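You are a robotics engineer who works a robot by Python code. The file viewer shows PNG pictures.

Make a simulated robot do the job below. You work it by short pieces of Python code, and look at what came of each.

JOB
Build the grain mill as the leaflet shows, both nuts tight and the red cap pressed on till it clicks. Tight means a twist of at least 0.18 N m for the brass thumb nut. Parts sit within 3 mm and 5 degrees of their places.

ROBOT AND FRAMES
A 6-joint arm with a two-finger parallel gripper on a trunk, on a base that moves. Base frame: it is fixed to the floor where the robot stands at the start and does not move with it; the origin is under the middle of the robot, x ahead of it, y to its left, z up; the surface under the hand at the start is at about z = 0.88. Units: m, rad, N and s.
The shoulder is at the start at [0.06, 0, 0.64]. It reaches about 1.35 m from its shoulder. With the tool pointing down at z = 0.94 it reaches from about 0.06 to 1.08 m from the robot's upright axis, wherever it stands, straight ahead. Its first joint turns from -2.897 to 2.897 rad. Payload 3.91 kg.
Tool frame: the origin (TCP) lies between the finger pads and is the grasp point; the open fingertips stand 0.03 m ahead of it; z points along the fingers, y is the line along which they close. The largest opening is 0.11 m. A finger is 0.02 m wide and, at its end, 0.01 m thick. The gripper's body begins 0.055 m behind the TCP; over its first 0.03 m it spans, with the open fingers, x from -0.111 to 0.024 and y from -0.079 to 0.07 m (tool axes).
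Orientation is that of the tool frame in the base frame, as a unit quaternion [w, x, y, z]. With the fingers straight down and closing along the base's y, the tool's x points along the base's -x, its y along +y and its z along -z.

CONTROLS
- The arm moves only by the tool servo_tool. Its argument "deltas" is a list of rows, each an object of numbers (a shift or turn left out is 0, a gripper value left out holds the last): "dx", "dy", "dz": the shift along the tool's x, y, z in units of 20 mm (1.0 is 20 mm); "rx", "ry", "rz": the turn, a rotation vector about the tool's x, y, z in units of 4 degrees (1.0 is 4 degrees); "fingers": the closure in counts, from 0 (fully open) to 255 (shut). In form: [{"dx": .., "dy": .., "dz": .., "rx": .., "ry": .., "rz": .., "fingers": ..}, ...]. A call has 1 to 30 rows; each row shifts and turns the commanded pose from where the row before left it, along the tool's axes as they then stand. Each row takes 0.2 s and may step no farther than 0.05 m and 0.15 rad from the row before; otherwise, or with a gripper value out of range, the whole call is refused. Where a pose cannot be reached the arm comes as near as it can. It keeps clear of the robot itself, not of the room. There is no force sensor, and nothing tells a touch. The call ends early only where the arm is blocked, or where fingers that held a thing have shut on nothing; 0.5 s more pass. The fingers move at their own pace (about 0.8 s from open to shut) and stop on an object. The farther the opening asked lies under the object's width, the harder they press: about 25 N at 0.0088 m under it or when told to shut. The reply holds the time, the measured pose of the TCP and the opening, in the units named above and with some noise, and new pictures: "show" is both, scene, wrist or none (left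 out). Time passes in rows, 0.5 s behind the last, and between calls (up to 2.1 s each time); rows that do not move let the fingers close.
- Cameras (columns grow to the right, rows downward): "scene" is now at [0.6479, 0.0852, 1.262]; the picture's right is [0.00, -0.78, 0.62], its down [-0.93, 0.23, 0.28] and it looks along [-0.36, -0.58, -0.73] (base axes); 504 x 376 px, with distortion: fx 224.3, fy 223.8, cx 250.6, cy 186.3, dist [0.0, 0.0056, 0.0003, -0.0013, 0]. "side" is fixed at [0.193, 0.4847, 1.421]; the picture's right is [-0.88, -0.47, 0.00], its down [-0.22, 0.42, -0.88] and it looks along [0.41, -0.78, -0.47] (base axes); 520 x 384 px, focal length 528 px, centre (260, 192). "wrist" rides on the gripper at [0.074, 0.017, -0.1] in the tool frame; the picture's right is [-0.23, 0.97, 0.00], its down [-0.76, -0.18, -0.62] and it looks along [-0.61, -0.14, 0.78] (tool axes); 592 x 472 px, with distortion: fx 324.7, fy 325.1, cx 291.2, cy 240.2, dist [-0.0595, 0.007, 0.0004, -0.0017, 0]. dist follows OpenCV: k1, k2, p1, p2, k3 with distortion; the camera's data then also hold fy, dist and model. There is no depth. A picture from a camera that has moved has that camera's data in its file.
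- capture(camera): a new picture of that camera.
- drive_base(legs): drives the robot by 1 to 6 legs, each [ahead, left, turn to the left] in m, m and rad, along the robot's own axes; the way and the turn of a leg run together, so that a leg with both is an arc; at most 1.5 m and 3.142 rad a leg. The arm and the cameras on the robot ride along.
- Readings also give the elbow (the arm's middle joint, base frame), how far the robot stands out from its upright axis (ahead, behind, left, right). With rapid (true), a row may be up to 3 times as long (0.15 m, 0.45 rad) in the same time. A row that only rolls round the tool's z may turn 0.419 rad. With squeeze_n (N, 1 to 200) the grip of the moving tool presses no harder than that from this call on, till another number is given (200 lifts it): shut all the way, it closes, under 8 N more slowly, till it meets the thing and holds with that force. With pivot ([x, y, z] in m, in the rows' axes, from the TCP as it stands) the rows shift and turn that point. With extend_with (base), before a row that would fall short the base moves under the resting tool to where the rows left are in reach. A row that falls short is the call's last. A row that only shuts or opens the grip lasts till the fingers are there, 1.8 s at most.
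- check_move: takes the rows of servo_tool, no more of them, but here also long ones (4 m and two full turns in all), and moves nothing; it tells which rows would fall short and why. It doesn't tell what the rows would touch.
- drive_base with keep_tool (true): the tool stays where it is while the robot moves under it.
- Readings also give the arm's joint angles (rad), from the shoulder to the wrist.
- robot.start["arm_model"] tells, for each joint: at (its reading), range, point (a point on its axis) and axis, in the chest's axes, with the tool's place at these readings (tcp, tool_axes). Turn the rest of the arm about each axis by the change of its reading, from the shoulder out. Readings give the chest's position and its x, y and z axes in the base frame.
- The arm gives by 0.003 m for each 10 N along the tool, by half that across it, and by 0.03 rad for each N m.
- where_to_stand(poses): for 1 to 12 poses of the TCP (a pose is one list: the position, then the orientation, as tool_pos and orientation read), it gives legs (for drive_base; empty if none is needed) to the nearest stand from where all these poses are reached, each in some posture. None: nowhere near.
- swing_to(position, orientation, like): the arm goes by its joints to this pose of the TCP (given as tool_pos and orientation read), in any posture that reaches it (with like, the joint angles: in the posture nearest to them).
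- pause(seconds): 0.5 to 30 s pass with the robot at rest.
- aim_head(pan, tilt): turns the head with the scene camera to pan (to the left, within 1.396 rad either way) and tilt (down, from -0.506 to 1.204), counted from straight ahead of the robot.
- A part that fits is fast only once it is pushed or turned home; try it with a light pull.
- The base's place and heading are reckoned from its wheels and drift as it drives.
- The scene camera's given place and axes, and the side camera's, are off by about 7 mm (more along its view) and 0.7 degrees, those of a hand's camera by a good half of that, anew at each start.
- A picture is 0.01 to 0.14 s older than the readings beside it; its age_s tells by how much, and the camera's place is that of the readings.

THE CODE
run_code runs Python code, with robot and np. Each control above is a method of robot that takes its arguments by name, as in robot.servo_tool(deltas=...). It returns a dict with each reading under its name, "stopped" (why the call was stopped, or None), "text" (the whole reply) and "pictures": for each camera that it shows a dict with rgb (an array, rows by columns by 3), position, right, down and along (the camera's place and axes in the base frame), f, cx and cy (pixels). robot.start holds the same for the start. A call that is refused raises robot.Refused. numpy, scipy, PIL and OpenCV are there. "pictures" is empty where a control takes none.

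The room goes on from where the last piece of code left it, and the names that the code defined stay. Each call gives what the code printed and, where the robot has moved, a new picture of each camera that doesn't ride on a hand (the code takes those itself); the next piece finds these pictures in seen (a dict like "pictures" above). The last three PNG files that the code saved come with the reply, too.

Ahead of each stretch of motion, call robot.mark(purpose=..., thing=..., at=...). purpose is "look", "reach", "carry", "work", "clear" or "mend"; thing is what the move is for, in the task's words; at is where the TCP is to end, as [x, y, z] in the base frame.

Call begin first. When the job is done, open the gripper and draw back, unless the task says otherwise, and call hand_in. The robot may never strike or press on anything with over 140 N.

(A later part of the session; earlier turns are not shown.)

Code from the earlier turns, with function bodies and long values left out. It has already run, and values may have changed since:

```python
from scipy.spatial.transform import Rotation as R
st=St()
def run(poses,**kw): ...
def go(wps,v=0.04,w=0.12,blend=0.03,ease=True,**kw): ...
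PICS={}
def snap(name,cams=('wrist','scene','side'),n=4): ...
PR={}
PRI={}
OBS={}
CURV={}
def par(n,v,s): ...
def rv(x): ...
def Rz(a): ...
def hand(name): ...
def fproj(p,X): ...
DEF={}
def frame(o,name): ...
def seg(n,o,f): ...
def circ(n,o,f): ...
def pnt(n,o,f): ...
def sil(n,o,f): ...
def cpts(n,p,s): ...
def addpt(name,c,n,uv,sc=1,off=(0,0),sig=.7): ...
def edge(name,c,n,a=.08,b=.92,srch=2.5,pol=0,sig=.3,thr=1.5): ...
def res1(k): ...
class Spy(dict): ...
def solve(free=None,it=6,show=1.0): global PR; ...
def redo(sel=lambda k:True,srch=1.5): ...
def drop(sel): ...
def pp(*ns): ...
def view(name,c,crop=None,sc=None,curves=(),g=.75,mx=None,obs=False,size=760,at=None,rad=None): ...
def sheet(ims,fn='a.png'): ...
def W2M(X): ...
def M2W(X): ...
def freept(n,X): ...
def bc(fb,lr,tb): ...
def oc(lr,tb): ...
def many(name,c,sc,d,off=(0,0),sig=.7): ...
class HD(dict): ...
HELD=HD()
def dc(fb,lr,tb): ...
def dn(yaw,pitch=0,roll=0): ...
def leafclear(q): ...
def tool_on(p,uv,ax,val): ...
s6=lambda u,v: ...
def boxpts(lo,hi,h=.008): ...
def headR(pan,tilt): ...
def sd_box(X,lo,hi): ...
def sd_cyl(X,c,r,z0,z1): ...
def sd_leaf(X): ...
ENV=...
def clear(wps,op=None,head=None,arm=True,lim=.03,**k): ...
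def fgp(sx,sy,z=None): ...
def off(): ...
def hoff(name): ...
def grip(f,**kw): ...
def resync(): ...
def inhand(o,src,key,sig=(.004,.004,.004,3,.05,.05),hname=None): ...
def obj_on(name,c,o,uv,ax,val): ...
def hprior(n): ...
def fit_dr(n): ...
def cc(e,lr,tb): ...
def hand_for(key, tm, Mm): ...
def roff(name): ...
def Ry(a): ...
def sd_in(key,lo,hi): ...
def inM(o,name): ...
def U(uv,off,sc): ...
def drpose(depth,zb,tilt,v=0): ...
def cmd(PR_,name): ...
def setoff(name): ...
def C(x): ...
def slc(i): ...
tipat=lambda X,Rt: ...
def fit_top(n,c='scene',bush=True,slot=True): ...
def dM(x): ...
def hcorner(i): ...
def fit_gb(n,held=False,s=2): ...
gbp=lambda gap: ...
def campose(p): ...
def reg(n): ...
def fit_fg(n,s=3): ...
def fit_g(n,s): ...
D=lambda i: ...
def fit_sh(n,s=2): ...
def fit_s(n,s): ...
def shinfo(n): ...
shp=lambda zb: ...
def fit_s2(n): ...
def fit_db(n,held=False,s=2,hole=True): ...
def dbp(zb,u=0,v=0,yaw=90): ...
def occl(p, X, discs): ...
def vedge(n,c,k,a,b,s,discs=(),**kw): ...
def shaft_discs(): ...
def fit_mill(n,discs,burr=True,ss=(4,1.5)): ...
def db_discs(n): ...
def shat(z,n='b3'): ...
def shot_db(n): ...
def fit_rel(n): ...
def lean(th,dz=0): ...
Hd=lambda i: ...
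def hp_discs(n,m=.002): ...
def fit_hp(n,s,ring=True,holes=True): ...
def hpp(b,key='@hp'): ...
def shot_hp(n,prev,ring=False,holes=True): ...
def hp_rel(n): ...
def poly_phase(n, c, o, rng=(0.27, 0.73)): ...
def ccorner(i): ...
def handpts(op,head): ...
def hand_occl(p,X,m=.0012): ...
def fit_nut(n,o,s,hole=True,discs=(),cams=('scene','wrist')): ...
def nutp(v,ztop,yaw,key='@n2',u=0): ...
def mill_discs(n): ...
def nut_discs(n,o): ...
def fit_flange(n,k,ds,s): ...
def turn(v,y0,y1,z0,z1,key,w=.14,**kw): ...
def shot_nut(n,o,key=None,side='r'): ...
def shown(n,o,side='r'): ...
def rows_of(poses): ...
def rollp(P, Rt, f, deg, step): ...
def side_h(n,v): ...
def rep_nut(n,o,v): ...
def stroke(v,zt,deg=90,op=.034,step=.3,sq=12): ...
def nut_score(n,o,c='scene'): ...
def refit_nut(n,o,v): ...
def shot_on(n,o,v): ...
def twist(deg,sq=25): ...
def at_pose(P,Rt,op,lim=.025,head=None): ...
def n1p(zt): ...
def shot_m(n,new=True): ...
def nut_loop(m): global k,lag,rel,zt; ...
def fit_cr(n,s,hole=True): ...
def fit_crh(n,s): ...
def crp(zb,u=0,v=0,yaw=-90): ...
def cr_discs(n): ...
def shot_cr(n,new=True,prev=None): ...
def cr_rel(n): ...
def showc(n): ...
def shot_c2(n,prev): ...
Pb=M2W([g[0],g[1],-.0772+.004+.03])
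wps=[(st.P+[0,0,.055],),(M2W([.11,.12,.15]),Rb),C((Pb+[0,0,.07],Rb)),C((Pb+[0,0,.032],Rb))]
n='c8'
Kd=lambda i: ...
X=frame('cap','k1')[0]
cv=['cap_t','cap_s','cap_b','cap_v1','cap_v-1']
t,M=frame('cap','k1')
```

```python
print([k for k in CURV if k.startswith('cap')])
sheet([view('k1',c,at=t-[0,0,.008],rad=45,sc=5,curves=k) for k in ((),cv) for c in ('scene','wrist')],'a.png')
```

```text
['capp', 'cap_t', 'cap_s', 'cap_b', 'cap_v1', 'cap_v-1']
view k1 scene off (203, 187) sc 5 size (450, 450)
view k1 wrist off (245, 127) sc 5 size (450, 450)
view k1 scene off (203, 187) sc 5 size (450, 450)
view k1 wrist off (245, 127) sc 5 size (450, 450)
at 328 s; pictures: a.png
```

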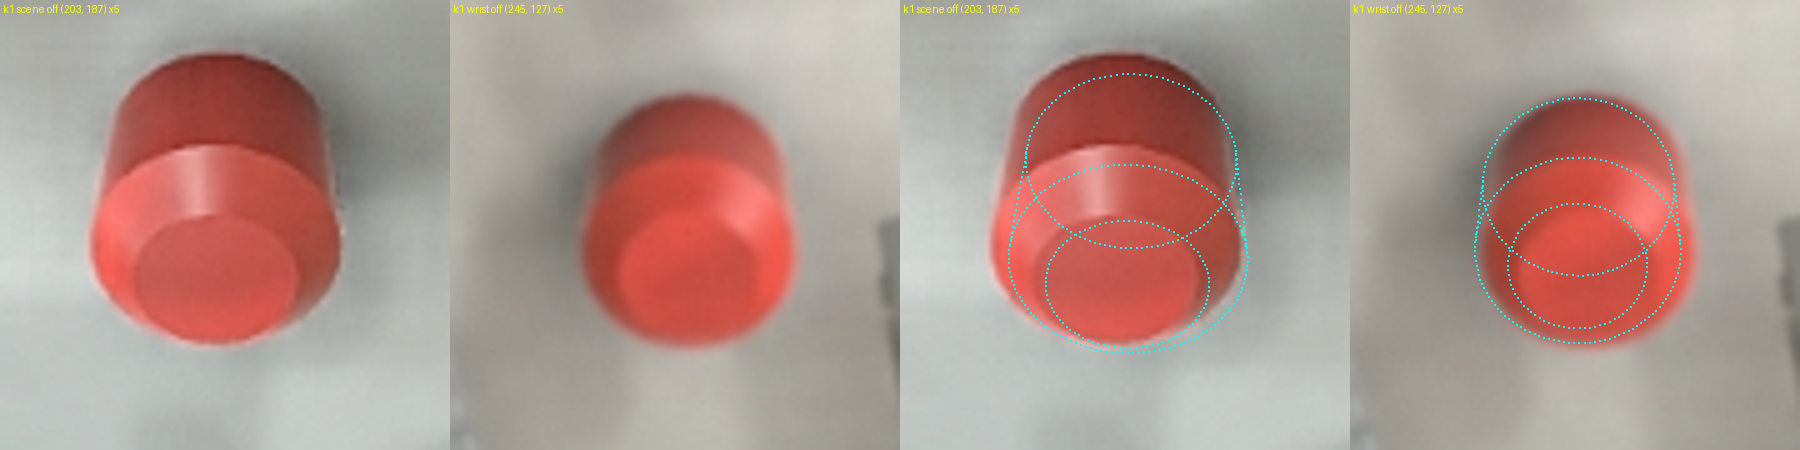

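```python
print(PRI['#cap0'])
par('#cap1',PR['#cap0'].copy(),[.004,.004,.003,1e-3,1e-3,1e-3]);HELD[('cap','k1')]='#cap1'
PR['d_cap'][:]=[.007,.011,.004,.019]
solve(free=['#cap1'],show=2)
def facing(n,c,k):
    p=PICS[n][c];ss=np.linspace(0,1,200,endpoint=False);X=cpts(k,p,ss);Cc=X.mean(0)
    d=np.array(p['position'])-Cc
    return ss[np.argmax((X-Cc)@d)]
def fit_cap(n,s,cams=('scene','wrist'),discs=(),bottom=True):
    for c in cams:
        for k in [k for k in OBS if k[0]==n and k[1]==c and k[2].startswith('cap_')]: del OBS[k]
        f=facing(n,c,'cap_b')
        if bottom: vedge(n,c,'cap_b',f-.2,f+.2,s,discs)
        vedge(n,c,'cap_s',f-.38,f+.38,s,discs);vedge(n,c,'cap_t',f-.35,f+.35,min(s,2),discs)
        for k in ('cap_v1','cap_v-1'): vedge(n,c,k,.1,.9,s,discs)
for s in (3,1.5):
    fit_cap('k1',s);solve(free=['#cap1','d_cap','s_k1'],show=1)
print(PR['#cap1'],PR['d_cap'],hoff('k1'),W2M(hand('k1')[0]))
sheet([view('k1',c,at=t-[0,0,.008],rad=45,sc=5,curves=cv,obs=True) for c in ('scene','wrist')],'a.png')
```

```text
(array([ 0.146,  0.158, -0.056,  0.   ,  0.   ,  0.   ]), array([0.01 , 0.01 , 0.005, 0.   , 0.   , 0.   ]))
large residuals [(('k1', 'scene', 'fg_tm'), -0.7), (('k1', 'scene', 'cap_v-1'), 0.9), (('k1', 'wrist', 'cap_v1'), -1.0), (('k1', 'wrist', 'cap_v-1'), 0.6)]
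large residuals [(('k1', 'scene', 'fg_tm'), -0.7), (('k1', 'scene', 'cap_v-1'), 1.0), (('k1', 'wrist', 'cap_v1'), -0.8), (('k1', 'wrist', 'cap_v-1'), 0.6)]
[ 0.142   0.16   -0.0585 -0.      0.0001  0.0004] [0.007  0.0109 0.0042 0.0201] [-0.0002 -0.0013  0.0006] [ 0.1427  0.1586 -0.0108]
view k1 scene off (203, 186) sc 5 size (450, 450)
view k1 wrist off (245, 127) sc 5 size (450, 450)
at 328 s; pictures: a.png
```

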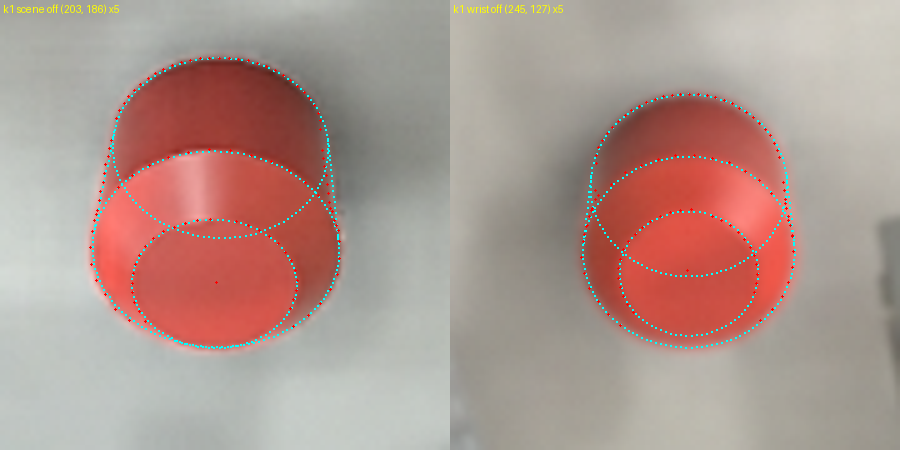

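```python
print({k:v for k,v in PR.items() if k.startswith(('d_f','d_cr','fg','@cr','#cr','#sh'))})
p=PICS['k1']['scene']
for k in ('fg_tp','fg_tm'): print(k,W2M(cpts(k,p,np.array([0,.5,1]))))
setoff('k1')
print(inM('cap','k1'),R.from_matrix(hand('k1')[1]).as_quat() if not isinstance(hand('k1')[1],R) else (hand('k1')[1]*dn(90).inv()).as_rotvec(degrees=True))
print(list(ENV))
c0=PR['#cap1'][:3].copy()
G=(tipat([c0[0],c0[1],c0[2]-.020+.004],dn(90)),dn(90),st.f)
print(W2M(G[0]),C(G)[0]-st.P)
st.held=None
clear([C(G)],lim=.03)
```

```text
{'d_fg': array([0.0006, 0.0097, 0.0294]), '#cr0': array([-0.1728,  0.0172, -0.0639, 87.823 ,  0.    ,  0.    ]), 'd_cr': array([0.0118, 0.1047, 0.0117, 0.0127, 0.0049, 0.092 ]), '#sh0': array([  0.0994,   0.2398,   0.0759, -74.9969,  -0.0002,   0.0014]), '#sh1': array([-0.0004,  0.0003,  0.1279,  0.207 , -0.0006,  0.0005]), '#sh_b4': array([-0.    ,  0.0001,  0.1281,  0.5027, -0.0014,  0.0027]), '#sh_b5': array([-0.0003,  0.0007,  0.1281,  0.4047, -0.0007,  0.0016]), '#sh_h3': array([-0.001 ,  0.0006,  0.1281,  0.2453, -0.0006,  0.002 ]), '#sh_h4': array([-0.0005,  0.0004,  0.1278,  0.2094, -0.0007,  0.0008]), '#sh_h5': array([-0.0003,  0.0004,  0.1278,  0.1807, -0.0006,  0.0008]), '@cr': array([  0.0471,   0.    ,  -0.0192, 180.0149,   0.0002,  -0.0048]), '#sh2': array([-0.0005,  0.0008,  0.1279,  0.097 , -0.0013, -0.0002]), '#sh_c5': array([-0.0004,  0.0003,  0.128 ,  0.097 , -0.0013, -0.0002]), '#sh_c6': array([-0.0005,  0.0001,  0.1279,  0.097 , -0.0014, -0.0003]), '#sh_c7': array([-0.0009,  0.0011,  0.1279,  0.097 , -0.0013, -0.    ]), '#cr1': array([ -0.0012,  -0.0008,   0.1156, -90.128 ,   0.0878,   0.0086]), '#sh3': array([-0.001 , -0.0005,  0.1279,  0.097 , -0.0117,  0.0025])}
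fg_tp [[ 0.1229  0.1488 -0.0402]
 [ 0.1229  0.1585 -0.0403]
 [ 0.1229  0.1682 -0.0403]]
fg_tm [[ 0.1627  0.1488 -0.0401]
 [ 0.1627  0.1585 -0.0402]
 [ 0.1627  0.1682 -0.0402]]
offset mm [-0.2 -1.3  0.6] deg [0.17 0.1  0.01]
(array([ 0.142 ,  0.16  , -0.0585]), array([0.    , 0.0207, 0.0065])) [-0.6081  0.7939 -0.0017 -0.0003]
['table', 'wall', 'box', 'leaf', 'studs', 'block', 'switch', 'drawer', 'burr', 'shaft', 'hopper', 'nutR', 'nutL', 'crank']
[ 0.142   0.16   -0.0445] [-0.0003  0.0015 -0.0337]
{('finger', 'table'): (0.003, 0.75)}
forearm axis-leaflet 0.337 qmin [ 0.36  0.03  0.    1.78  0.    1.28 -1.67] qmax [ 0.37  0.03  0.    1.83  0.    1.33 -1.67]
at 328 s; pictures: none, as the robot has not moved
```

```python
robot.mark(purpose='reach',thing='red cap',at=[float(x) for x in C(G)[0]])
go([C(G)],v=.012)
r=grip(255)
snap('k2');reg('k2')
par('@cap',[0,0,-.014,0,0,0],[.002,.002,.002,1e-3,.02,.02]);HELD[('cap','k2')]='@cap'
t,M=frame('cap','k2')
sheet([view('k2',c,at=t-[0,0,.008],rad=70,sc=4,curves=k) for k in ((),cv) for c in ('scene','wrist')],'a.png')
```

```text
t 329.4 pos [ 0.625  -0.2135  0.9134] err mm [ 0.9  1.3 -0.7] ypr [74.89  0.39  0.13] rerr [ 0.24 -0.07 -0.03] open 0.0385 q [0.365, 0.028, 0.0, 1.827, 0.007, 1.281, -1.674]  
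t 330.2 pos [ 0.6249 -0.214   0.9131] err mm [ 0.8  0.8 -1. ] ypr [74.89  0.39  0.13] rerr [ 0.24 -0.07 -0.03] open 0.0212 q [0.365, 0.03, 0.0, 1.827, 0.007, 1.283, -1.674]  
view k2 scene off (172, 231) sc 4 size (560, 560)
view k2 wrist off (219, 136) sc 4 size (560, 560)
view k2 scene off (172, 231) sc 4 size (560, 560)
view k2 wrist off (219, 136) sc 4 size (560, 560)
at 330 s; pictures: scene, side
```

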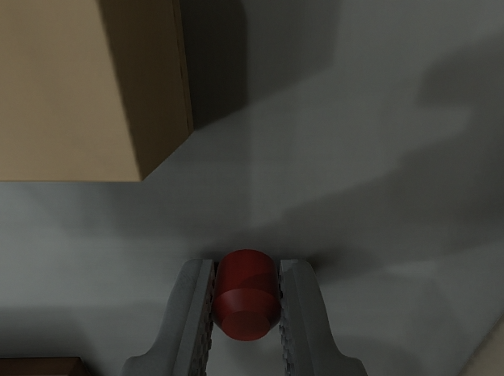

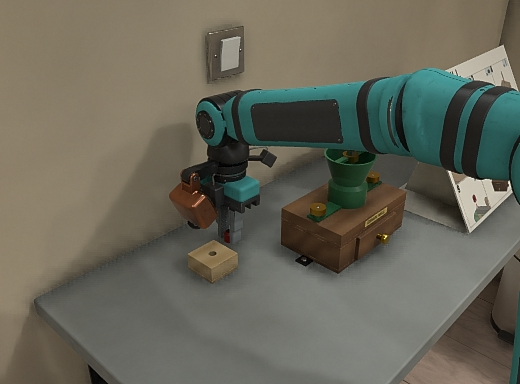

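```python
PRI['s_k2'][1][:]=.015;PR['s_k2']=PR['s_k1'].copy()
for s in (3,1.5):
    fit_fg('k2',s);fit_cap('k2',s)
    for k in [k for k in OBS if k[0]=='k2' and k[2].startswith('cap_v')]: del OBS[k]
    solve(free=['@cap','s_k2'],show=1)
print(PR['@cap'],PR['s_k2'],PR['s_k1'])
sheet([view('k2',c,at=t-[0,0,.008],rad=60,sc=4,curves=k,obs=bool(k)) for k in ((),cv) for c in ('scene','wrist')],'b.png')
```

```text
large residuals [(('k2', 'scene', 'fg_pp'), 0.3), (('k2', 'scene', 'fg_mp'), 0.1), (('k2', 'scene', 'fg_tp'), 0.7), (('k2', 'scene', 'fg_tm'), -0.1)]
large residuals [(('k2', 'scene', 'fg_mp'), -0.4)]
[ 0.     -0.0001 -0.0136 -0.      0.0053  0.0016] [0.0074 0.0022] [0.0064 0.0029]
view k2 scene off (185, 240) sc 4 size (480, 480)
view k2 wrist off (229, 146) sc 4 size (480, 480)
view k2 scene off (185, 240) sc 4 size (480, 480)
view k2 wrist off (229, 146) sc 4 size (480, 480)
at 330 s; pictures: b.png
```

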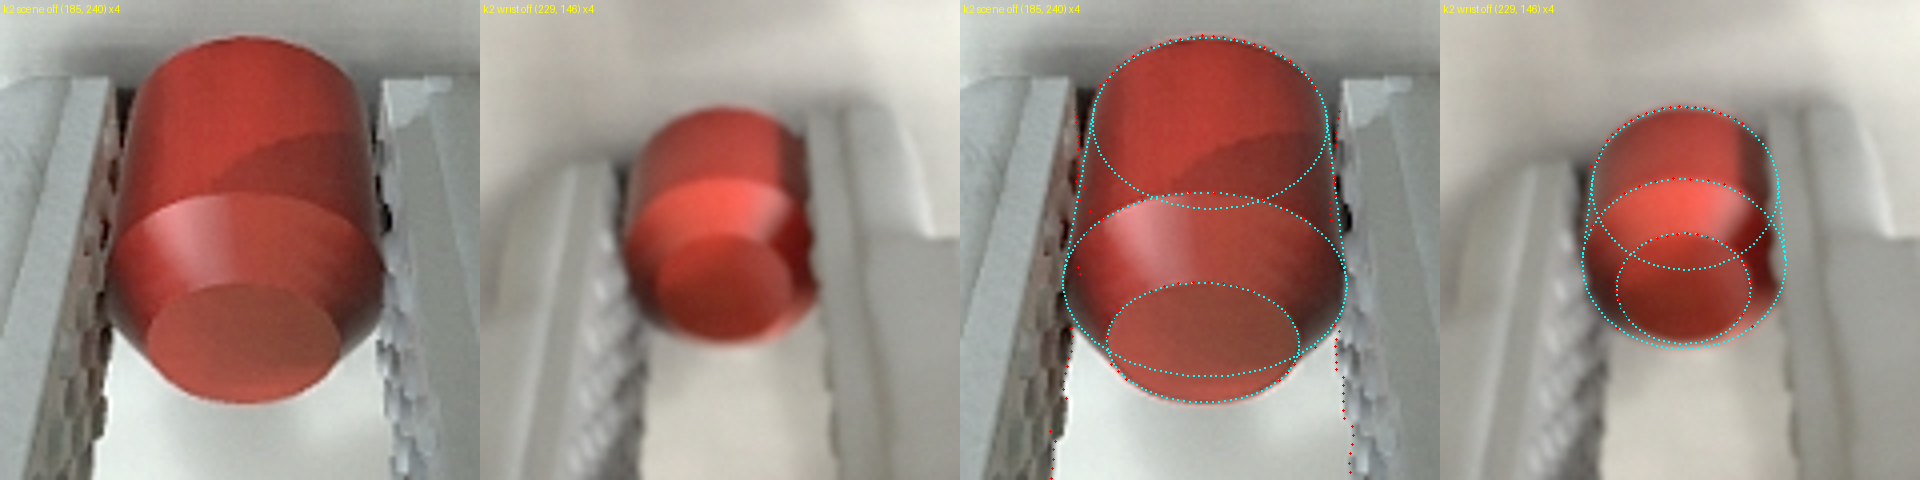

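```python
print(inM('cap','k2'))
ycap=inM('cap','k2')[1][0]
PR['@cap'][4:]=0
st.held=('@cap',boxpts([-.011,-.011,-.02],[.011,.011,0]))
def capat(X): # X: centre of the cap's bottom, mill axes
    P_,R_=hand_for('@cap',np.array(X)+[0,0,.02],Rz(round(ycap/90)*90));return (P_,R_,255.)
w0=capat([.141,.159,-.04]);w1=capat([.11,.135,.155]);w2=capat([.01,.012,.158]);w3=capat([-.0007,.0002,.1279+.015])
print((w3[1]*dn(90).inv()).as_rotvec(degrees=True),W2M(w3[0]))
print({n:np.round(hoff(n)*0+ (PICS[n]['wrist']['P']-hand(n)[0])*1000,1) for n in PICS if n[0] in 'bch' and 'wrist' in PICS[n] and 'h_'+n in PR})
wps=[C(w) for w in (w0,w1,w2,w3)]
clear(wps,op=.022,lim=.04,blend=.05)
```

```text
(array([ 0.1426,  0.1597, -0.0581]), array([89.9549, -0.3337,  0.3417]))
[0. 0. 0.] [-0.0008  0.0002  0.1765]
{'b1': array([0.5, 0.6, 0.1]), 'b2': array([-0.6, -0.2,  1. ]), 'b3': array([-0.7, -0.2,  2.1]), 'b4': array([-0.3,  0. ,  0.8]), 'b5': array([-0.6,  0.6,  0.3]), 'b6': array([-0.7,  1.1,  0.4]), 'b7': array([-0.1, -0.1,  0.4]), 'b8': array([-0.8, -0.4, -0.2]), 'h1': array([-0.9,  0.5, -0.2]), 'h2': array([-0.1, -0.5, -0. ]), 'h3': array([-0.1,  0.1,  0.7]), 'h4': array([-0.7,  1.4, -0.3]), 'h5': array([0.2, 0. , 0.3]), 'h6': array([ 0.3, -0.6, -0.1]), 'c1': array([-1. ,  1.1,  0.3]), 'c2': array([-0.4,  0.6,  0.4]), 'c3': array([ 0.1, -1. ,  0.5]), 'c4': array([-0.3, -1. ,  0. ]), 'c5': array([ 0.4, -0.5,  0.3]), 'c6': array([-0.6,  0.5, -0.1]), 'c7': array([-0.5, -0.1,  0.1]), 'c8': array([0.2, 0.9, 1.1])}
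{('finger', 'table'): (0.0105, 0.0), ('finger', 'block'): (0.0341, 0.0), ('finger', 'shaft'): (0.0199, 0.97), ('finger', 'crank'): (0.0321, 0.97), ('wrist', 'switch'): (0.0333, 0.07), ('held', 'table'): (0.0069, 0.0), ('held', 'block'): (0.037, 0.0), ('held', 'shaft'): (0.0155, 0.97), ('held', 'crank'): (0.0284, 0.97)}
forearm axis-leaflet 0.254 qmin [ 0.36 -0.13  0.    1.48  0.    1.3  -2.02] qmax [ 0.71  0.03  0.    1.82  0.    1.71 -1.67]
at 330 s; pictures: none, as the robot has not moved
```

```python
st.o=np.array([-.0006,-.0006,.0008])
wps=[C(w) for w in (w0,w1,w2,w3)]
robot.mark(purpose='carry',thing='red cap',at=[float(x) for x in wps[-1][0]])
go(wps,v=.035,blend=.05)
snap('k3');reg('k3');HELD[('cap','k3')]='@cap'
PRI['s_k3'][1][:]=.015;PR['s_k3']=PR['s_k2'].copy()
print([k for k in CURV if k.startswith(('cr','sh','hp'))],DEF)
```

```text
t 333.3 pos [ 0.4435 -0.3296  1.1346] err mm [-0.8  1.6 -0.7] ypr [74.89  0.39  0.13] rerr [ 0.24 -0.07 -0.03] open 0.0212 q [0.714, -0.138, 0.0, 1.595, 0.007, 1.684, -2.019]  
['shtop', 'crh', 'cr_vhl', 'crp_hlt', 'crp_hlb', 'cr_vhr', 'crp_hrt', 'crp_hrb', 'cr_eht', 'cr_ehb', 'cr_vkl', 'crp_klt', 'crp_klb', 'cr_vkr', 'crp_krt', 'crp_krb', 'cr_ekt', 'cr_ekb', 'cr_elt', 'cr_elb', 'cr_ert', 'cr_erb', 'sh_top', 'sh_pin1', 'sh_ft1', 'sh_pin-1', 'sh_ft-1', 'sh_bot', 'sh_u0', 'sh_m0', 'sh_l0', 'sh_v0', 'shp_m0', 'shp_u0', 'shp_l0', 'sh_u1', 'sh_m1', 'sh_l1', 'sh_v1', 'shp_m1', 'shp_u1', 'shp_l1', 'sh_u2', 'sh_m2', 'sh_l2', 'sh_v2', 'shp_m2', 'shp_u2', 'shp_l2', 'sh_u3', 'sh_m3', 'sh_l3', 'sh_v3', 'shp_m3', 'shp_u3', 'shp_l3', 'hp_rim', 'hp_ri', 'hp_ro', 'hp_base', 'hp_hl', 'hpp_l', 'hp_el', 'hpp_lb', 'hp_slb', 'hpp_lf', 'hp_slf', 'hp_hr', 'hpp_r', 'hp_er', 'hpp_rb', 'hp_srb', 'hpp_rf', 'hp_srf', 'cr_h0', 'cr_g0', 'cr_h1', 'cr_g1',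 'cr_h2', 'cr_g2', 'cr_h3', 'cr_g3'] {'dr': '#dr4', 'cr': '#cr1', 'gb': '#gb1', 'sh': '#sh3', 'db': '#db1', 'hp': '#hp1', 'n1': '#n1_m18', 'n2': '#n2_n27', 'cap': '#cap0'}
at 333 s; pictures: scene, side
```

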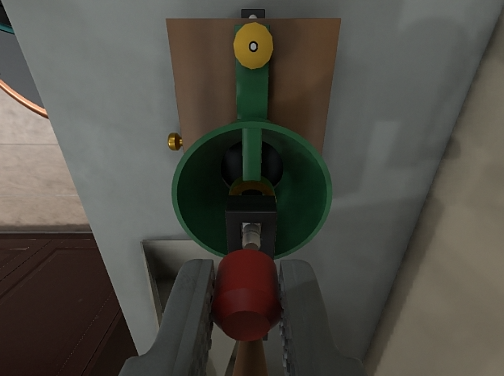

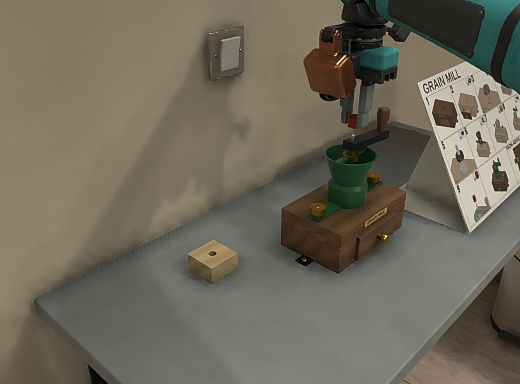

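```python
cv2=cv+['sh_top','hp_rim','cr_elt','cr_ert','cr_eht','cr_ehb','cr_ekb']
at=M2W([0,0,.125])
sheet([view('k3',c,at=at,rad=110,sc=4,curves=cv2) for c in ('scene','wrist')],'a.png')
sheet([view('k3',c,sc=1.3) for c in ('scene','wrist','side')],'b.png')
```

```text
Traceback (most recent call last):
  File "code124", line 2, in <module>
    at=M2W([0,0,.125])
AttributeError: 'list' object has no attribute 'Rodrigues'
at 333 s; pictures: none, as the robot has not moved
```

```python
cvs=list(cv2)
import cv2
at=M2W([0,0,.125])
sheet([view('k3',c,at=at,rad=110,sc=4,curves=cvs) for c in ('scene','wrist')],'a.png')
sheet([view('k3',c,sc=1.3) for c in ('scene','wrist','side')],'b.png')
```

```text
view k3 scene off (144, 131) sc 4 size (880, 880)
view k3 wrist off (174, 65) sc 4 size (880, 880)
view k3 scene off (0, 0) sc 1.3 size (655, 488)
view k3 wrist off (0, 0) sc 1.3 size (769, 613)
view k3 side off (0, 0) sc 1.3 size (676, 499)
at 333 s; pictures: a.png
```

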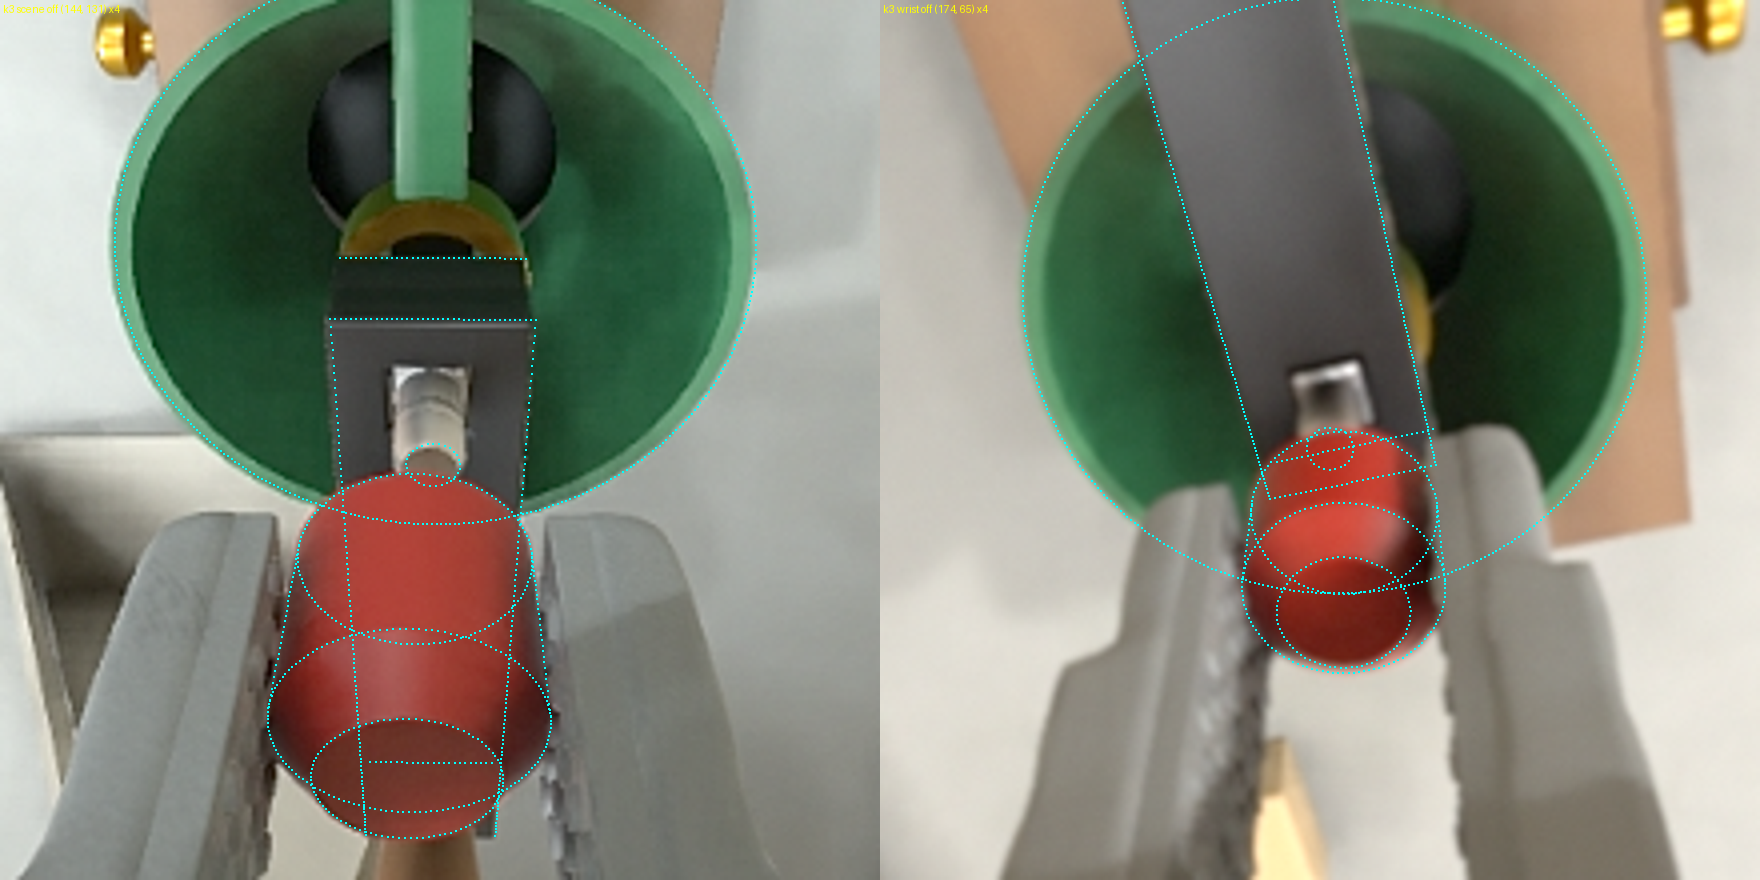

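```python
def cap_discs(n):
    t,M=frame('cap',n);return [(t+M@[0,0,z],.0125) for z in np.linspace(-.021,0,8)]
n='k3'
par('#sh4',PR['#sh3'].copy(),[.001,.001,.0002,1,.01,.01]);HELD[('sh',n)]='#sh4'
par('#cr2',PR['#cr1'].copy(),[.001,.001,.001,1,.02,.02]);HELD[('cr',n)]='#cr2'
def fit_all(n,ss=(3,1.5),pin=True):
    for s in ss:
        fit_fg(n,s);fit_cap(n,s)
        for k in [k for k in OBS if k[0]==n and k[2].startswith('cap_v')]: del OBS[k]
        ds=cr_discs(n)+cap_discs(n)
        for c in ('scene','wrist'):
            vedge(n,c,'hp_rim',0,.97,s,ds)
            for e in ('eft','ebt','elt','ert'): vedge(n,c,'box_'+e,.03,.97,s,ds+mill_discs(n))
        dc=cap_discs(n)
        for e in ('elt','ert'): vedge(n,'scene','cr_'+e,.02,.3,s,dc);vedge(n,'wrist','cr_'+e,.02,.75,s,dc)
        vedge(n,'scene','cr_ehb',.15,.85,s,dc);vedge(n,'scene','cr_eht',.15,.85,s,dc)
        if pin:
            vedge(n,'scene','sh_top',0,.97,min(s,2),[(a,b-.001) for a,b in dc])
            for c in ('scene','wrist'):
                for k in ('sh_pin1','sh_pin-1'): vedge(n,c,k,.05,.95,min(s,2),[(a,b-.001) for a,b in dc])
        solve(free=['h_'+n,'s_'+n,HELD[('cap',n)],HELD[('cr',n)]]+([HELD[('sh',n)]] if pin else []),show=1 if s<2 else 20)
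fit_all(n)
print('cap',PR['@cap'],inM('cap',n),'sh',PR['#sh4'],'cr',PR['#cr2'],'hoff',hoff(n))
sheet([view('k3',c,at=at,rad=50,sc=8,curves=cvs+['sh_pin1','sh_pin-1']+['sh_u%d'%i for i in range(4)],obs=True) for c in ('scene','wrist')],'a.png')
```

```text
large residuals [(('k3', 'scene', 'fg_pp'), 0.8), (('k3', 'scene', 'box_eft'), -0.8), (('k3', 'scene', 'box_ebt'), -0.9), (('k3', 'wrist', 'hp_rim'), -0.2), (('k3', 'wrist', 'cr_elt'), 0.0), (('k3', 'wrist', 'cap_b'), -0.6)]
cap [-0.     -0.0002 -0.0136  0.      0.0048  0.0019] (array([-0.0024,  0.0007,  0.1626]), array([89.9179, -0.2666,  0.2924])) sh [-0.0011 -0.001   0.1278  0.097  -0.016  -0.0023] cr [ -0.0013   0.0004   0.1175 -90.1087   0.1055   0.0016] hoff [ 0.0009 -0.0014  0.0011]
view k3 scene off (203, 191) sc 8 size (800, 800)
view k3 wrist off (234, 125) sc 8 size (800, 800)
at 333 s; pictures: a.png
```

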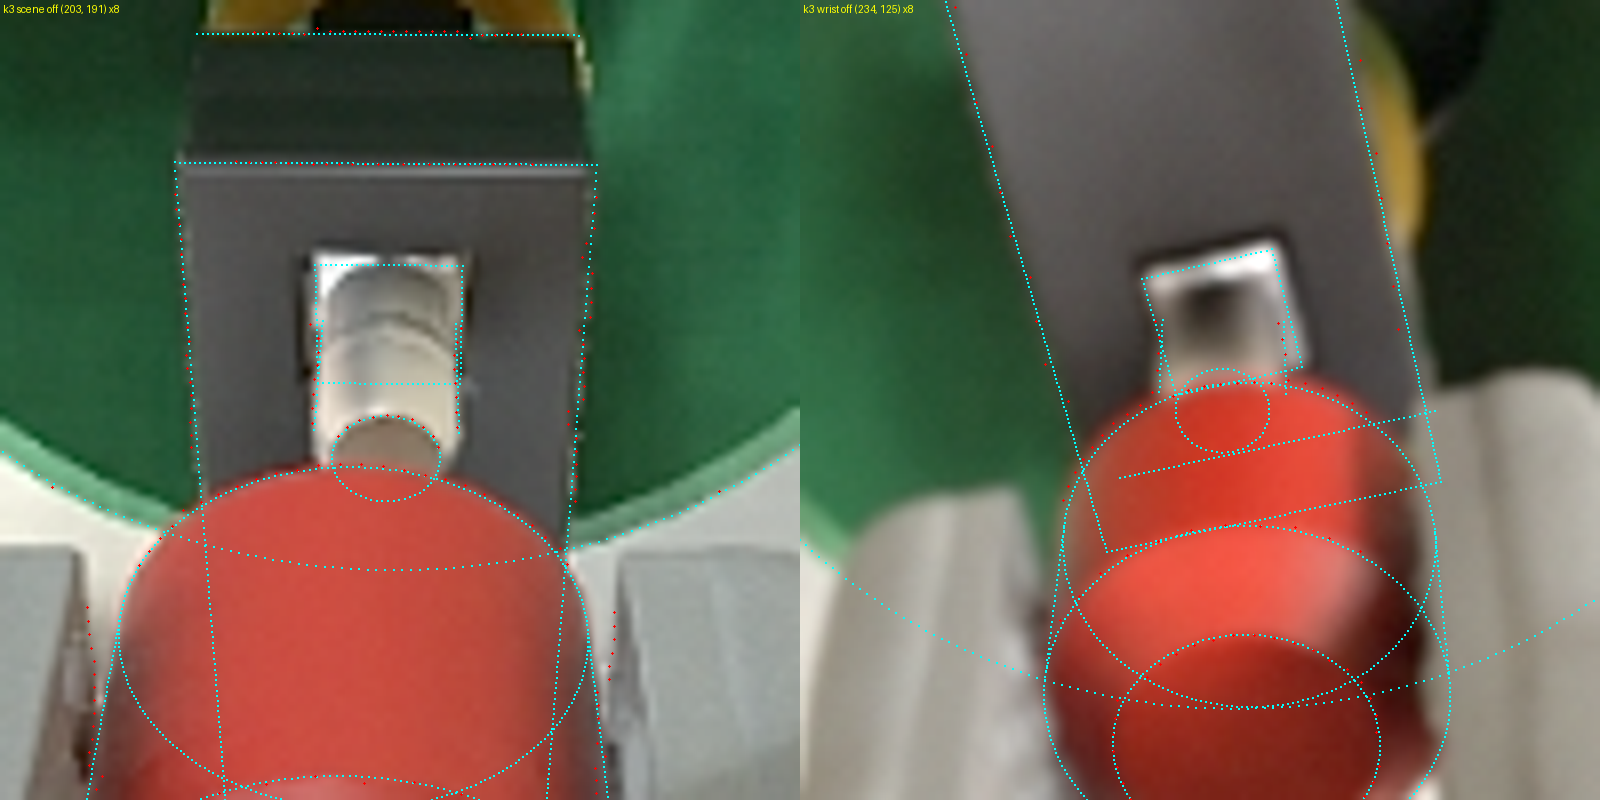

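```python
dc=cap_discs(n)
for i in range(4):
    X=W2M(cpts('sh_u%d'%i,PICS[n]['scene'],np.array([.5])))[0];print(i,X)
    if X[1]>.002: 
        edge(n,'scene','sh_u%d'%i,.03,.3,2.5);edge(n,'scene','sh_u%d'%i,.7,.97,2.5)
    if X[1]<-.003: edge(n,'wrist','sh_u%d'%i,.1,.9,2.5)
solve(free=['h_'+n,'s_'+n,'@cap','#cr2','#sh4'],show=1)
t,M=frame('cap',n)
print('cap bottom',W2M(t+M@[0,0,-.02]),'sh',PR['#sh4'],shat(.116,n),'cr',PR['#cr2'],'hoff',hoff(n))
sheet([view('k3','scene',at=at,rad=50,sc=8,curves=['sh_top','sh_pin1','sh_pin-1']+['sh_u%d'%i for i in range(4)],obs=True),view('k3','wrist',sc=1.7,curves=cvs)],'a.png')
```

```text
0 [ 0.0032 -0.0012  0.1159]
1 [-0.0011 -0.0055  0.1159]
2 [-0.0055 -0.0012  0.1158]
3 [-0.0011  0.0032  0.1158]
Traceback (most recent call last):
  File "code127", line 7, in <module>
    solve(free=['h_'+n,'s_'+n,'@cap','#cr2','#sh4'],show=1)
    ~~~~~^^^^^^^^^^^^^^^^^^^^^^^^^^^^^^^^^^^^^^^^^^^^^^^^^^
  File "code11", line 14, in <lambda>
    for tb in 'tb': pnt('drp_'+fb+lr+tb,'dr',lambda a=(fb,lr,tb):dc(*a))
                                                                 ~~^^^^
TypeError: 'list' object is not callable
at 333 s; pictures: none, as the robot has not moved
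```

```python
def dc(fb,lr,tb):
    d=PR['d_dr'];s=1 if lr=='l' else -1
    if fb in 'fb': return [0 if fb=='f' else d[0],s*d[1],d[2] if tb=='t' else 0]
    return [-d[3] if fb=='F' else 0,s*d[4],d[5] if tb=='t' else 0]
solve(free=['h_'+n,'s_'+n,'@cap','#cr2','#sh4'],show=1)
t,M=frame('cap',n)
print('cap bottom',W2M(t+M@[0,0,-.02]),'sh',PR['#sh4'],shat(.116,n),'cr',PR['#cr2'],'hoff',hoff(n))
sheet([view('k3','scene',at=at,rad=50,sc=8,curves=['sh_top','sh_pin1','sh_pin-1']+['sh_u%d'%i for i in range(4)],obs=True),view('k3','wrist',sc=1.7,curves=cvs)],'a.png')
```

```text
large residuals [(('k3', 'scene', 'fg_pp'), 0.8), (('k3', 'scene', 'box_eft'), -1.0), (('k3', 'scene', 'box_ebt'), -0.8), (('k3', 'wrist', 'cr_elt'), 0.0), (('k3', 'wrist', 'cap_b'), -0.6)]
cap bottom [-0.0025  0.0009  0.1429] sh [-0.0012 -0.0011  0.1275 -0.1925  0.006  -0.0041] [-0.0012 -0.0011  0.116 ] cr [ -0.0013   0.0004   0.1178 -90.0998   0.1054   0.0014] hoff [ 0.0009 -0.0016  0.0008]
view k3 scene off (203, 191) sc 8 size (800, 800)
view k3 wrist off (0, 0) sc 1.7 size (1006, 802)
at 333 s; pictures: a.png
```

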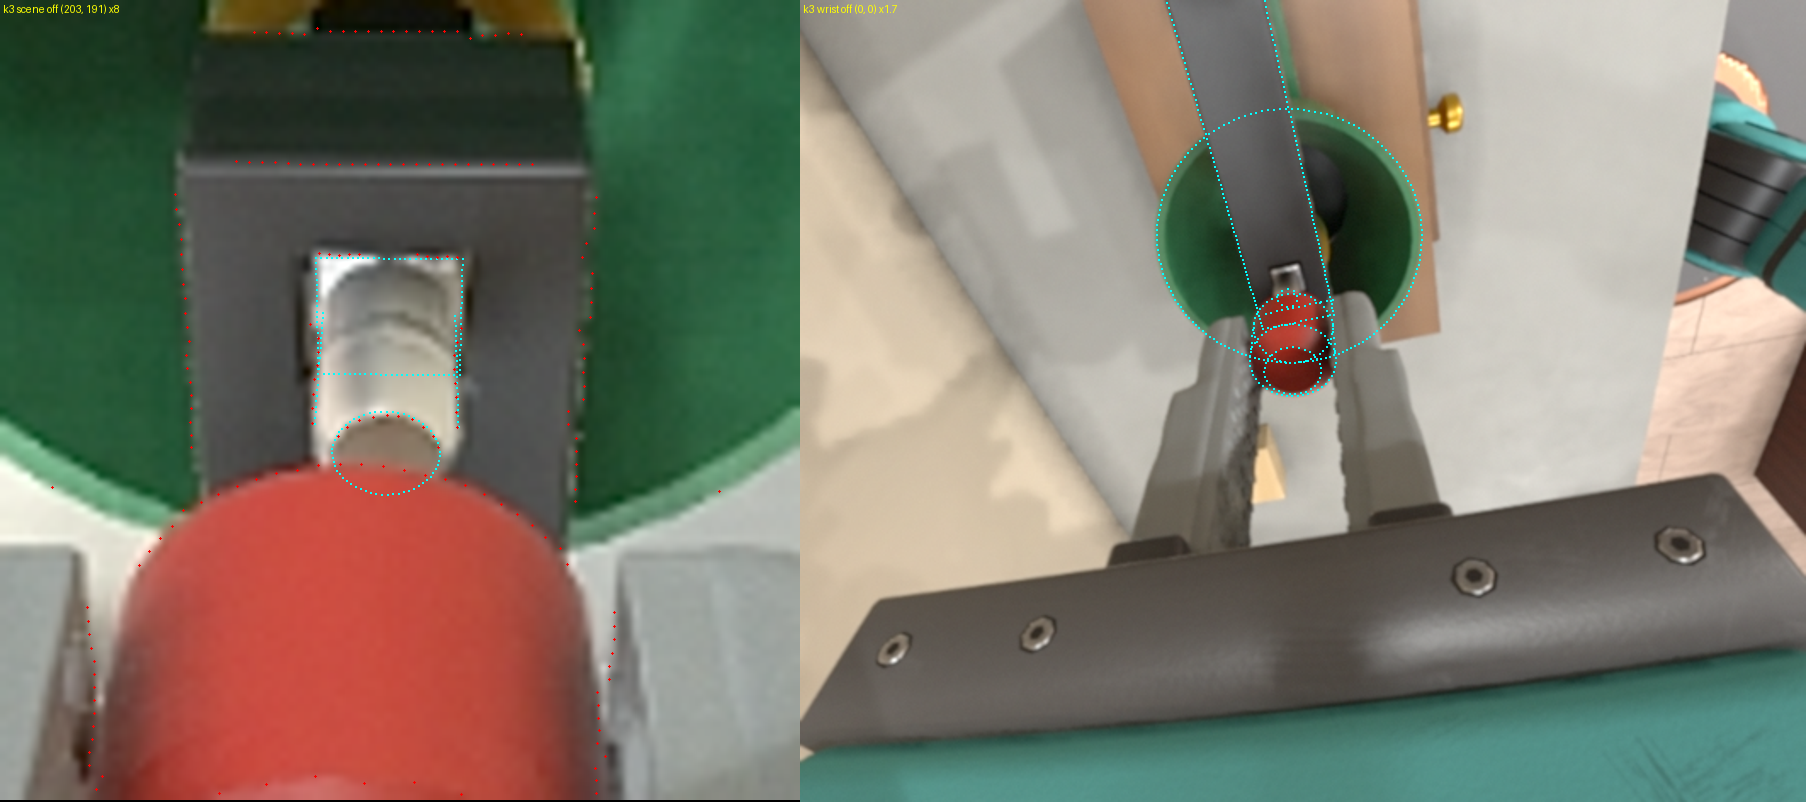

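```python
Pn=st.P+dM([.0014,-.0017,.1305-.1429])
robot.mark(purpose='carry',thing='red cap',at=[float(x) for x in Pn+[0,0,-.014]])
go([(Pn,st.R,255.)],v=.006)
def meas(n,prev,pin=False,newcap=False):
    snap(n);reg(n)
    PRI['s_'+n][1][:]=.015;PR['s_'+n]=PR['s_'+prev].copy()
    if newcap: par('@cap_'+n,PR[HELD[('cap',prev)]].copy(),[.002,.001,.003,1e-3,.03,.03]);HELD[('cap',n)]='@cap_'+n
    else: HELD[('cap',n)]=HELD[('cap',prev)]
    par('#cr_'+n,PR[HELD[('cr',prev)]].copy(),[.001,.001,.002,2,.04,.02]);HELD[('cr',n)]='#cr_'+n;HELD[('sh',n)]='#sh4'
    fit_all(n,(4,2.5,1.5),pin)
    t,M=frame('cap',n)
    print('cap bottom',W2M(t+M@[0,0,-.02]),'in hand',PR[HELD[('cap',n)]],'cr',PR['#cr_'+n],'hoff',hoff(n))
meas('k4','k3')
```

```text
t 334.6 pos [ 0.444  -0.3317  1.1212] err mm [-1.2  1.5 -1.7] ypr [74.89  0.39  0.13] rerr [ 0.24 -0.07 -0.03] open 0.0212 q [0.716, -0.136, 0.0, 1.618, 0.007, 1.66, -2.023]  
large residuals [(('k3', 'wrist', 'cap_b'), -0.6), (('k4', 'scene', 'fg_pp'), 0.6), (('k4', 'scene', 'box_eft'), -1.0), (('k4', 'scene', 'box_ebt'), -1.1), (('k4', 'wrist', 'cr_elt'), 0.2)]
cap bottom [-0.0002 -0.0019  0.1296] in hand [-0.     -0.0002 -0.0136  0.      0.0043  0.0025] cr [ -0.0012   0.0007   0.1181 -90.2408   0.1246  -0.0245] hoff [ 0.0004 -0.0004  0.0017]
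at 335 s; pictures: scene, side
```

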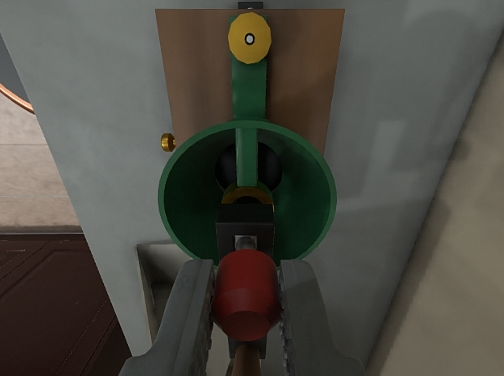

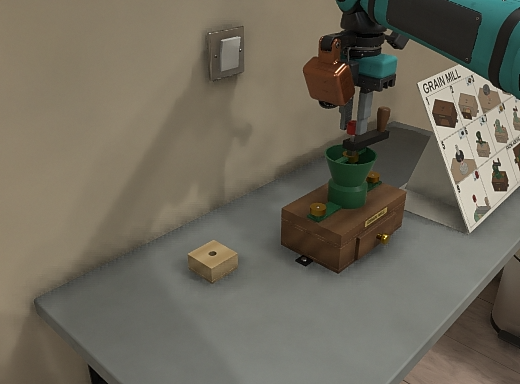

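```python
def shw(n,c2=None): sheet([view(n,c,at=M2W([0,0,.125]),rad=70,sc=5,curves=cvs+['sh_u1','sh_u3'] if c2 is None else c2) for c in ('scene','wrist')]+[view(n,'side',at=M2W([0,-.035,.125]),rad=35,sc=10)],'a.png')
shw('k4')
```

```text
view k4 scene off (177, 188) sc 5 size (700, 700)
view k4 wrist off (220, 121) sc 5 size (700, 700)
view k4 side off (327, 94) sc 10 size (700, 700)
at 335 s; pictures: none, as the robot has not moved
```

```python
def shw(n,c2=None): sheet([view(n,c,at=M2W([0,0,.125]),rad=55,sc=6,curves=cvs+['sh_u0','sh_u1','sh_u2','sh_u3'] if c2 is None else c2) for c in ('scene','wrist')]+[view(n,'side',at=M2W([0,-.035,.125]),rad=32,sc=10)],'a.png')
shw('k4')
```

```text
view k4 scene off (192, 203) sc 6 size (660, 660)
view k4 wrist off (235, 136) sc 6 size (660, 660)
view k4 side off (330, 97) sc 10 size (640, 640)
at 335 s; pictures: a.png
```

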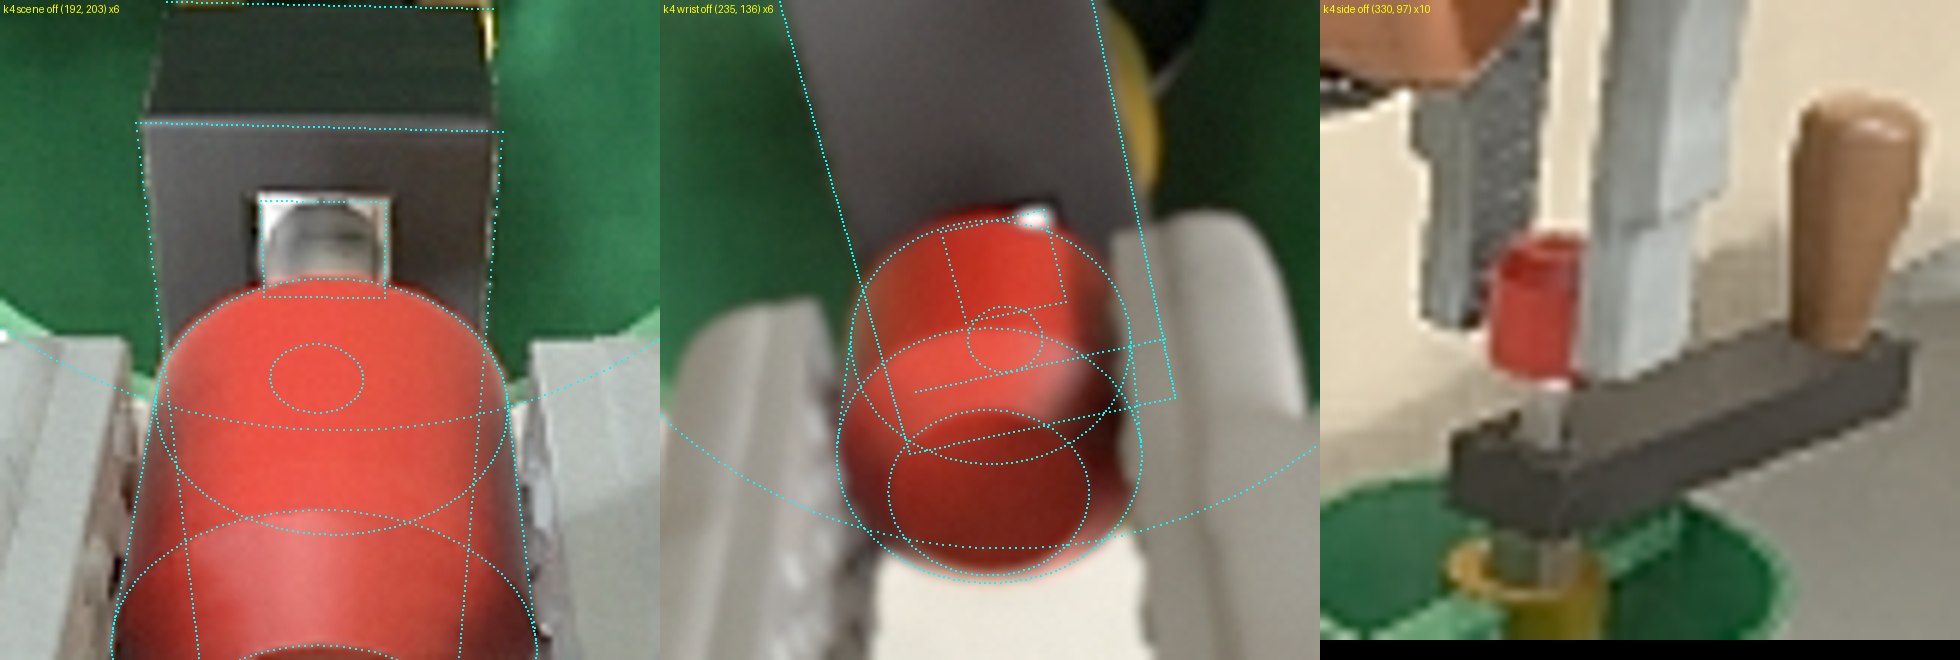

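```python
P_a=st.P+dM([-.0004,.0012,-.0012]);P_b=P_a+dM([0,0,-.0084])
run([(P_a,st.R,255.),(P_a+(P_b-P_a)*.3,st.R,255.),(P_a+(P_b-P_a)*.65,st.R,255.),(P_b,st.R,255.)])
meas('k5','k4',newcap=True);shw('k5')
```

```text
t 335.8 pos [ 0.4457 -0.3306  1.1144] err mm [0.6 1.3 1.1] ypr [74.88  0.46  0.22] rerr [ 0.33  0.   -0.03] open 0.0212 q [0.714, -0.138, 0.0, 1.634, 0.007, 1.649, -2.019]  
large residuals [(('k5', 'scene', 'fg_pp'), 0.6), (('k5', 'scene', 'fg_mp'), 0.2), (('k5', 'scene', 'box_eft'), -0.9), (('k5', 'scene', 'box_ebt'), -1.1)]
cap bottom [-0.0001 -0.0004  0.1224] in hand [-0.0003 -0.0002 -0.0133  0.      0.0076  0.008 ] cr [ -0.0012   0.0017   0.1184 -89.6839   0.1234  -0.0119] hoff [-0.0004 -0.0007 -0.0004]
view k5 scene off (191, 221) sc 6 size (660, 660)
view k5 wrist off (234, 141) sc 6 size (660, 660)
view k5 side off (330, 97) sc 10 size (640, 640)
at 336 s; pictures: scene, side, a.png
```

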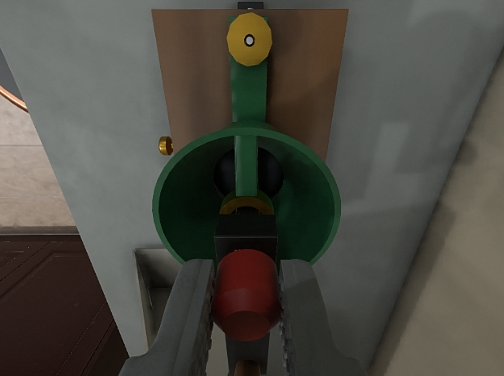

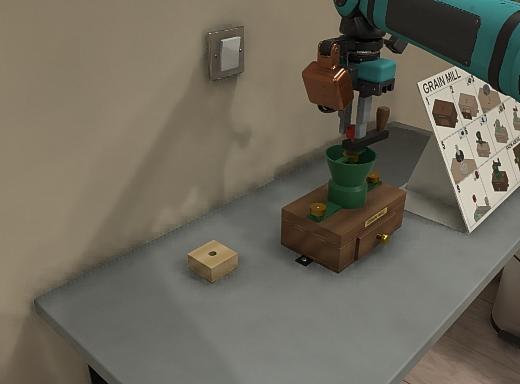

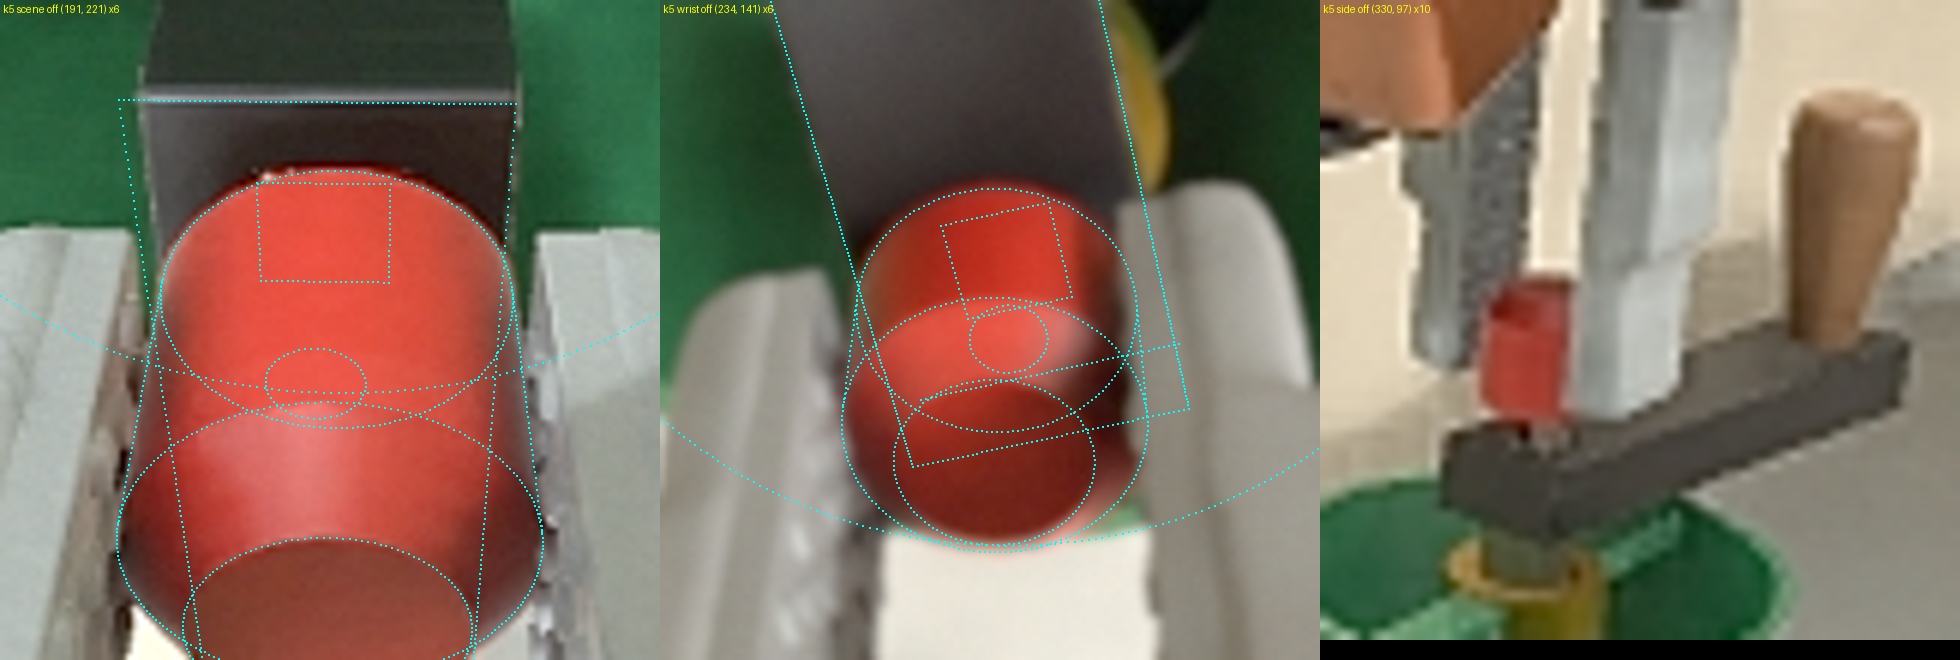

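```python
P_c=st.P+[0,0,-.008]
robot.mark(purpose='work',thing='red cap',at=[float(x) for x in P_c])
P_s=st.P.copy()
run([(P_s+(P_c-P_s)*a,st.R,255.) for a in (.25,.5,.75,1)])
meas('k6','k5',newcap=True);shw('k6')
```

```text
t 336.8 pos [ 0.4461 -0.3294  1.109 ] err mm [1.  2.5 3.7] ypr [74.89  0.41 -0.03] rerr [ 0.22 -0.23 -0.03] open 0.0212 q [0.714, -0.14, 0.0, 1.646, 0.007, 1.637, -2.021]  
large residuals [(('k6', 'scene', 'fg_pp'), 0.5), (('k6', 'scene', 'fg_mp'), 0.2), (('k6', 'scene', 'fg_tp'), 0.3), (('k6', 'scene', 'box_eft'), -1.0), (('k6', 'scene', 'box_ebt'), -1.1)]
cap bottom [-0.0004 -0.0006  0.1172] in hand [-0.0003 -0.0001 -0.0132  0.      0.0086  0.009 ] cr [ -0.0025   0.003    0.1199 -88.8265   0.1294  -0.015 ] hoff [ 0.     -0.0007 -0.0031]
view k6 scene off (192, 233) sc 6 size (660, 660)
view k6 wrist off (234, 148) sc 6 size (660, 660)
view k6 side off (330, 97) sc 10 size (640, 640)
at 337 s; pictures: scene, side, a.png
```

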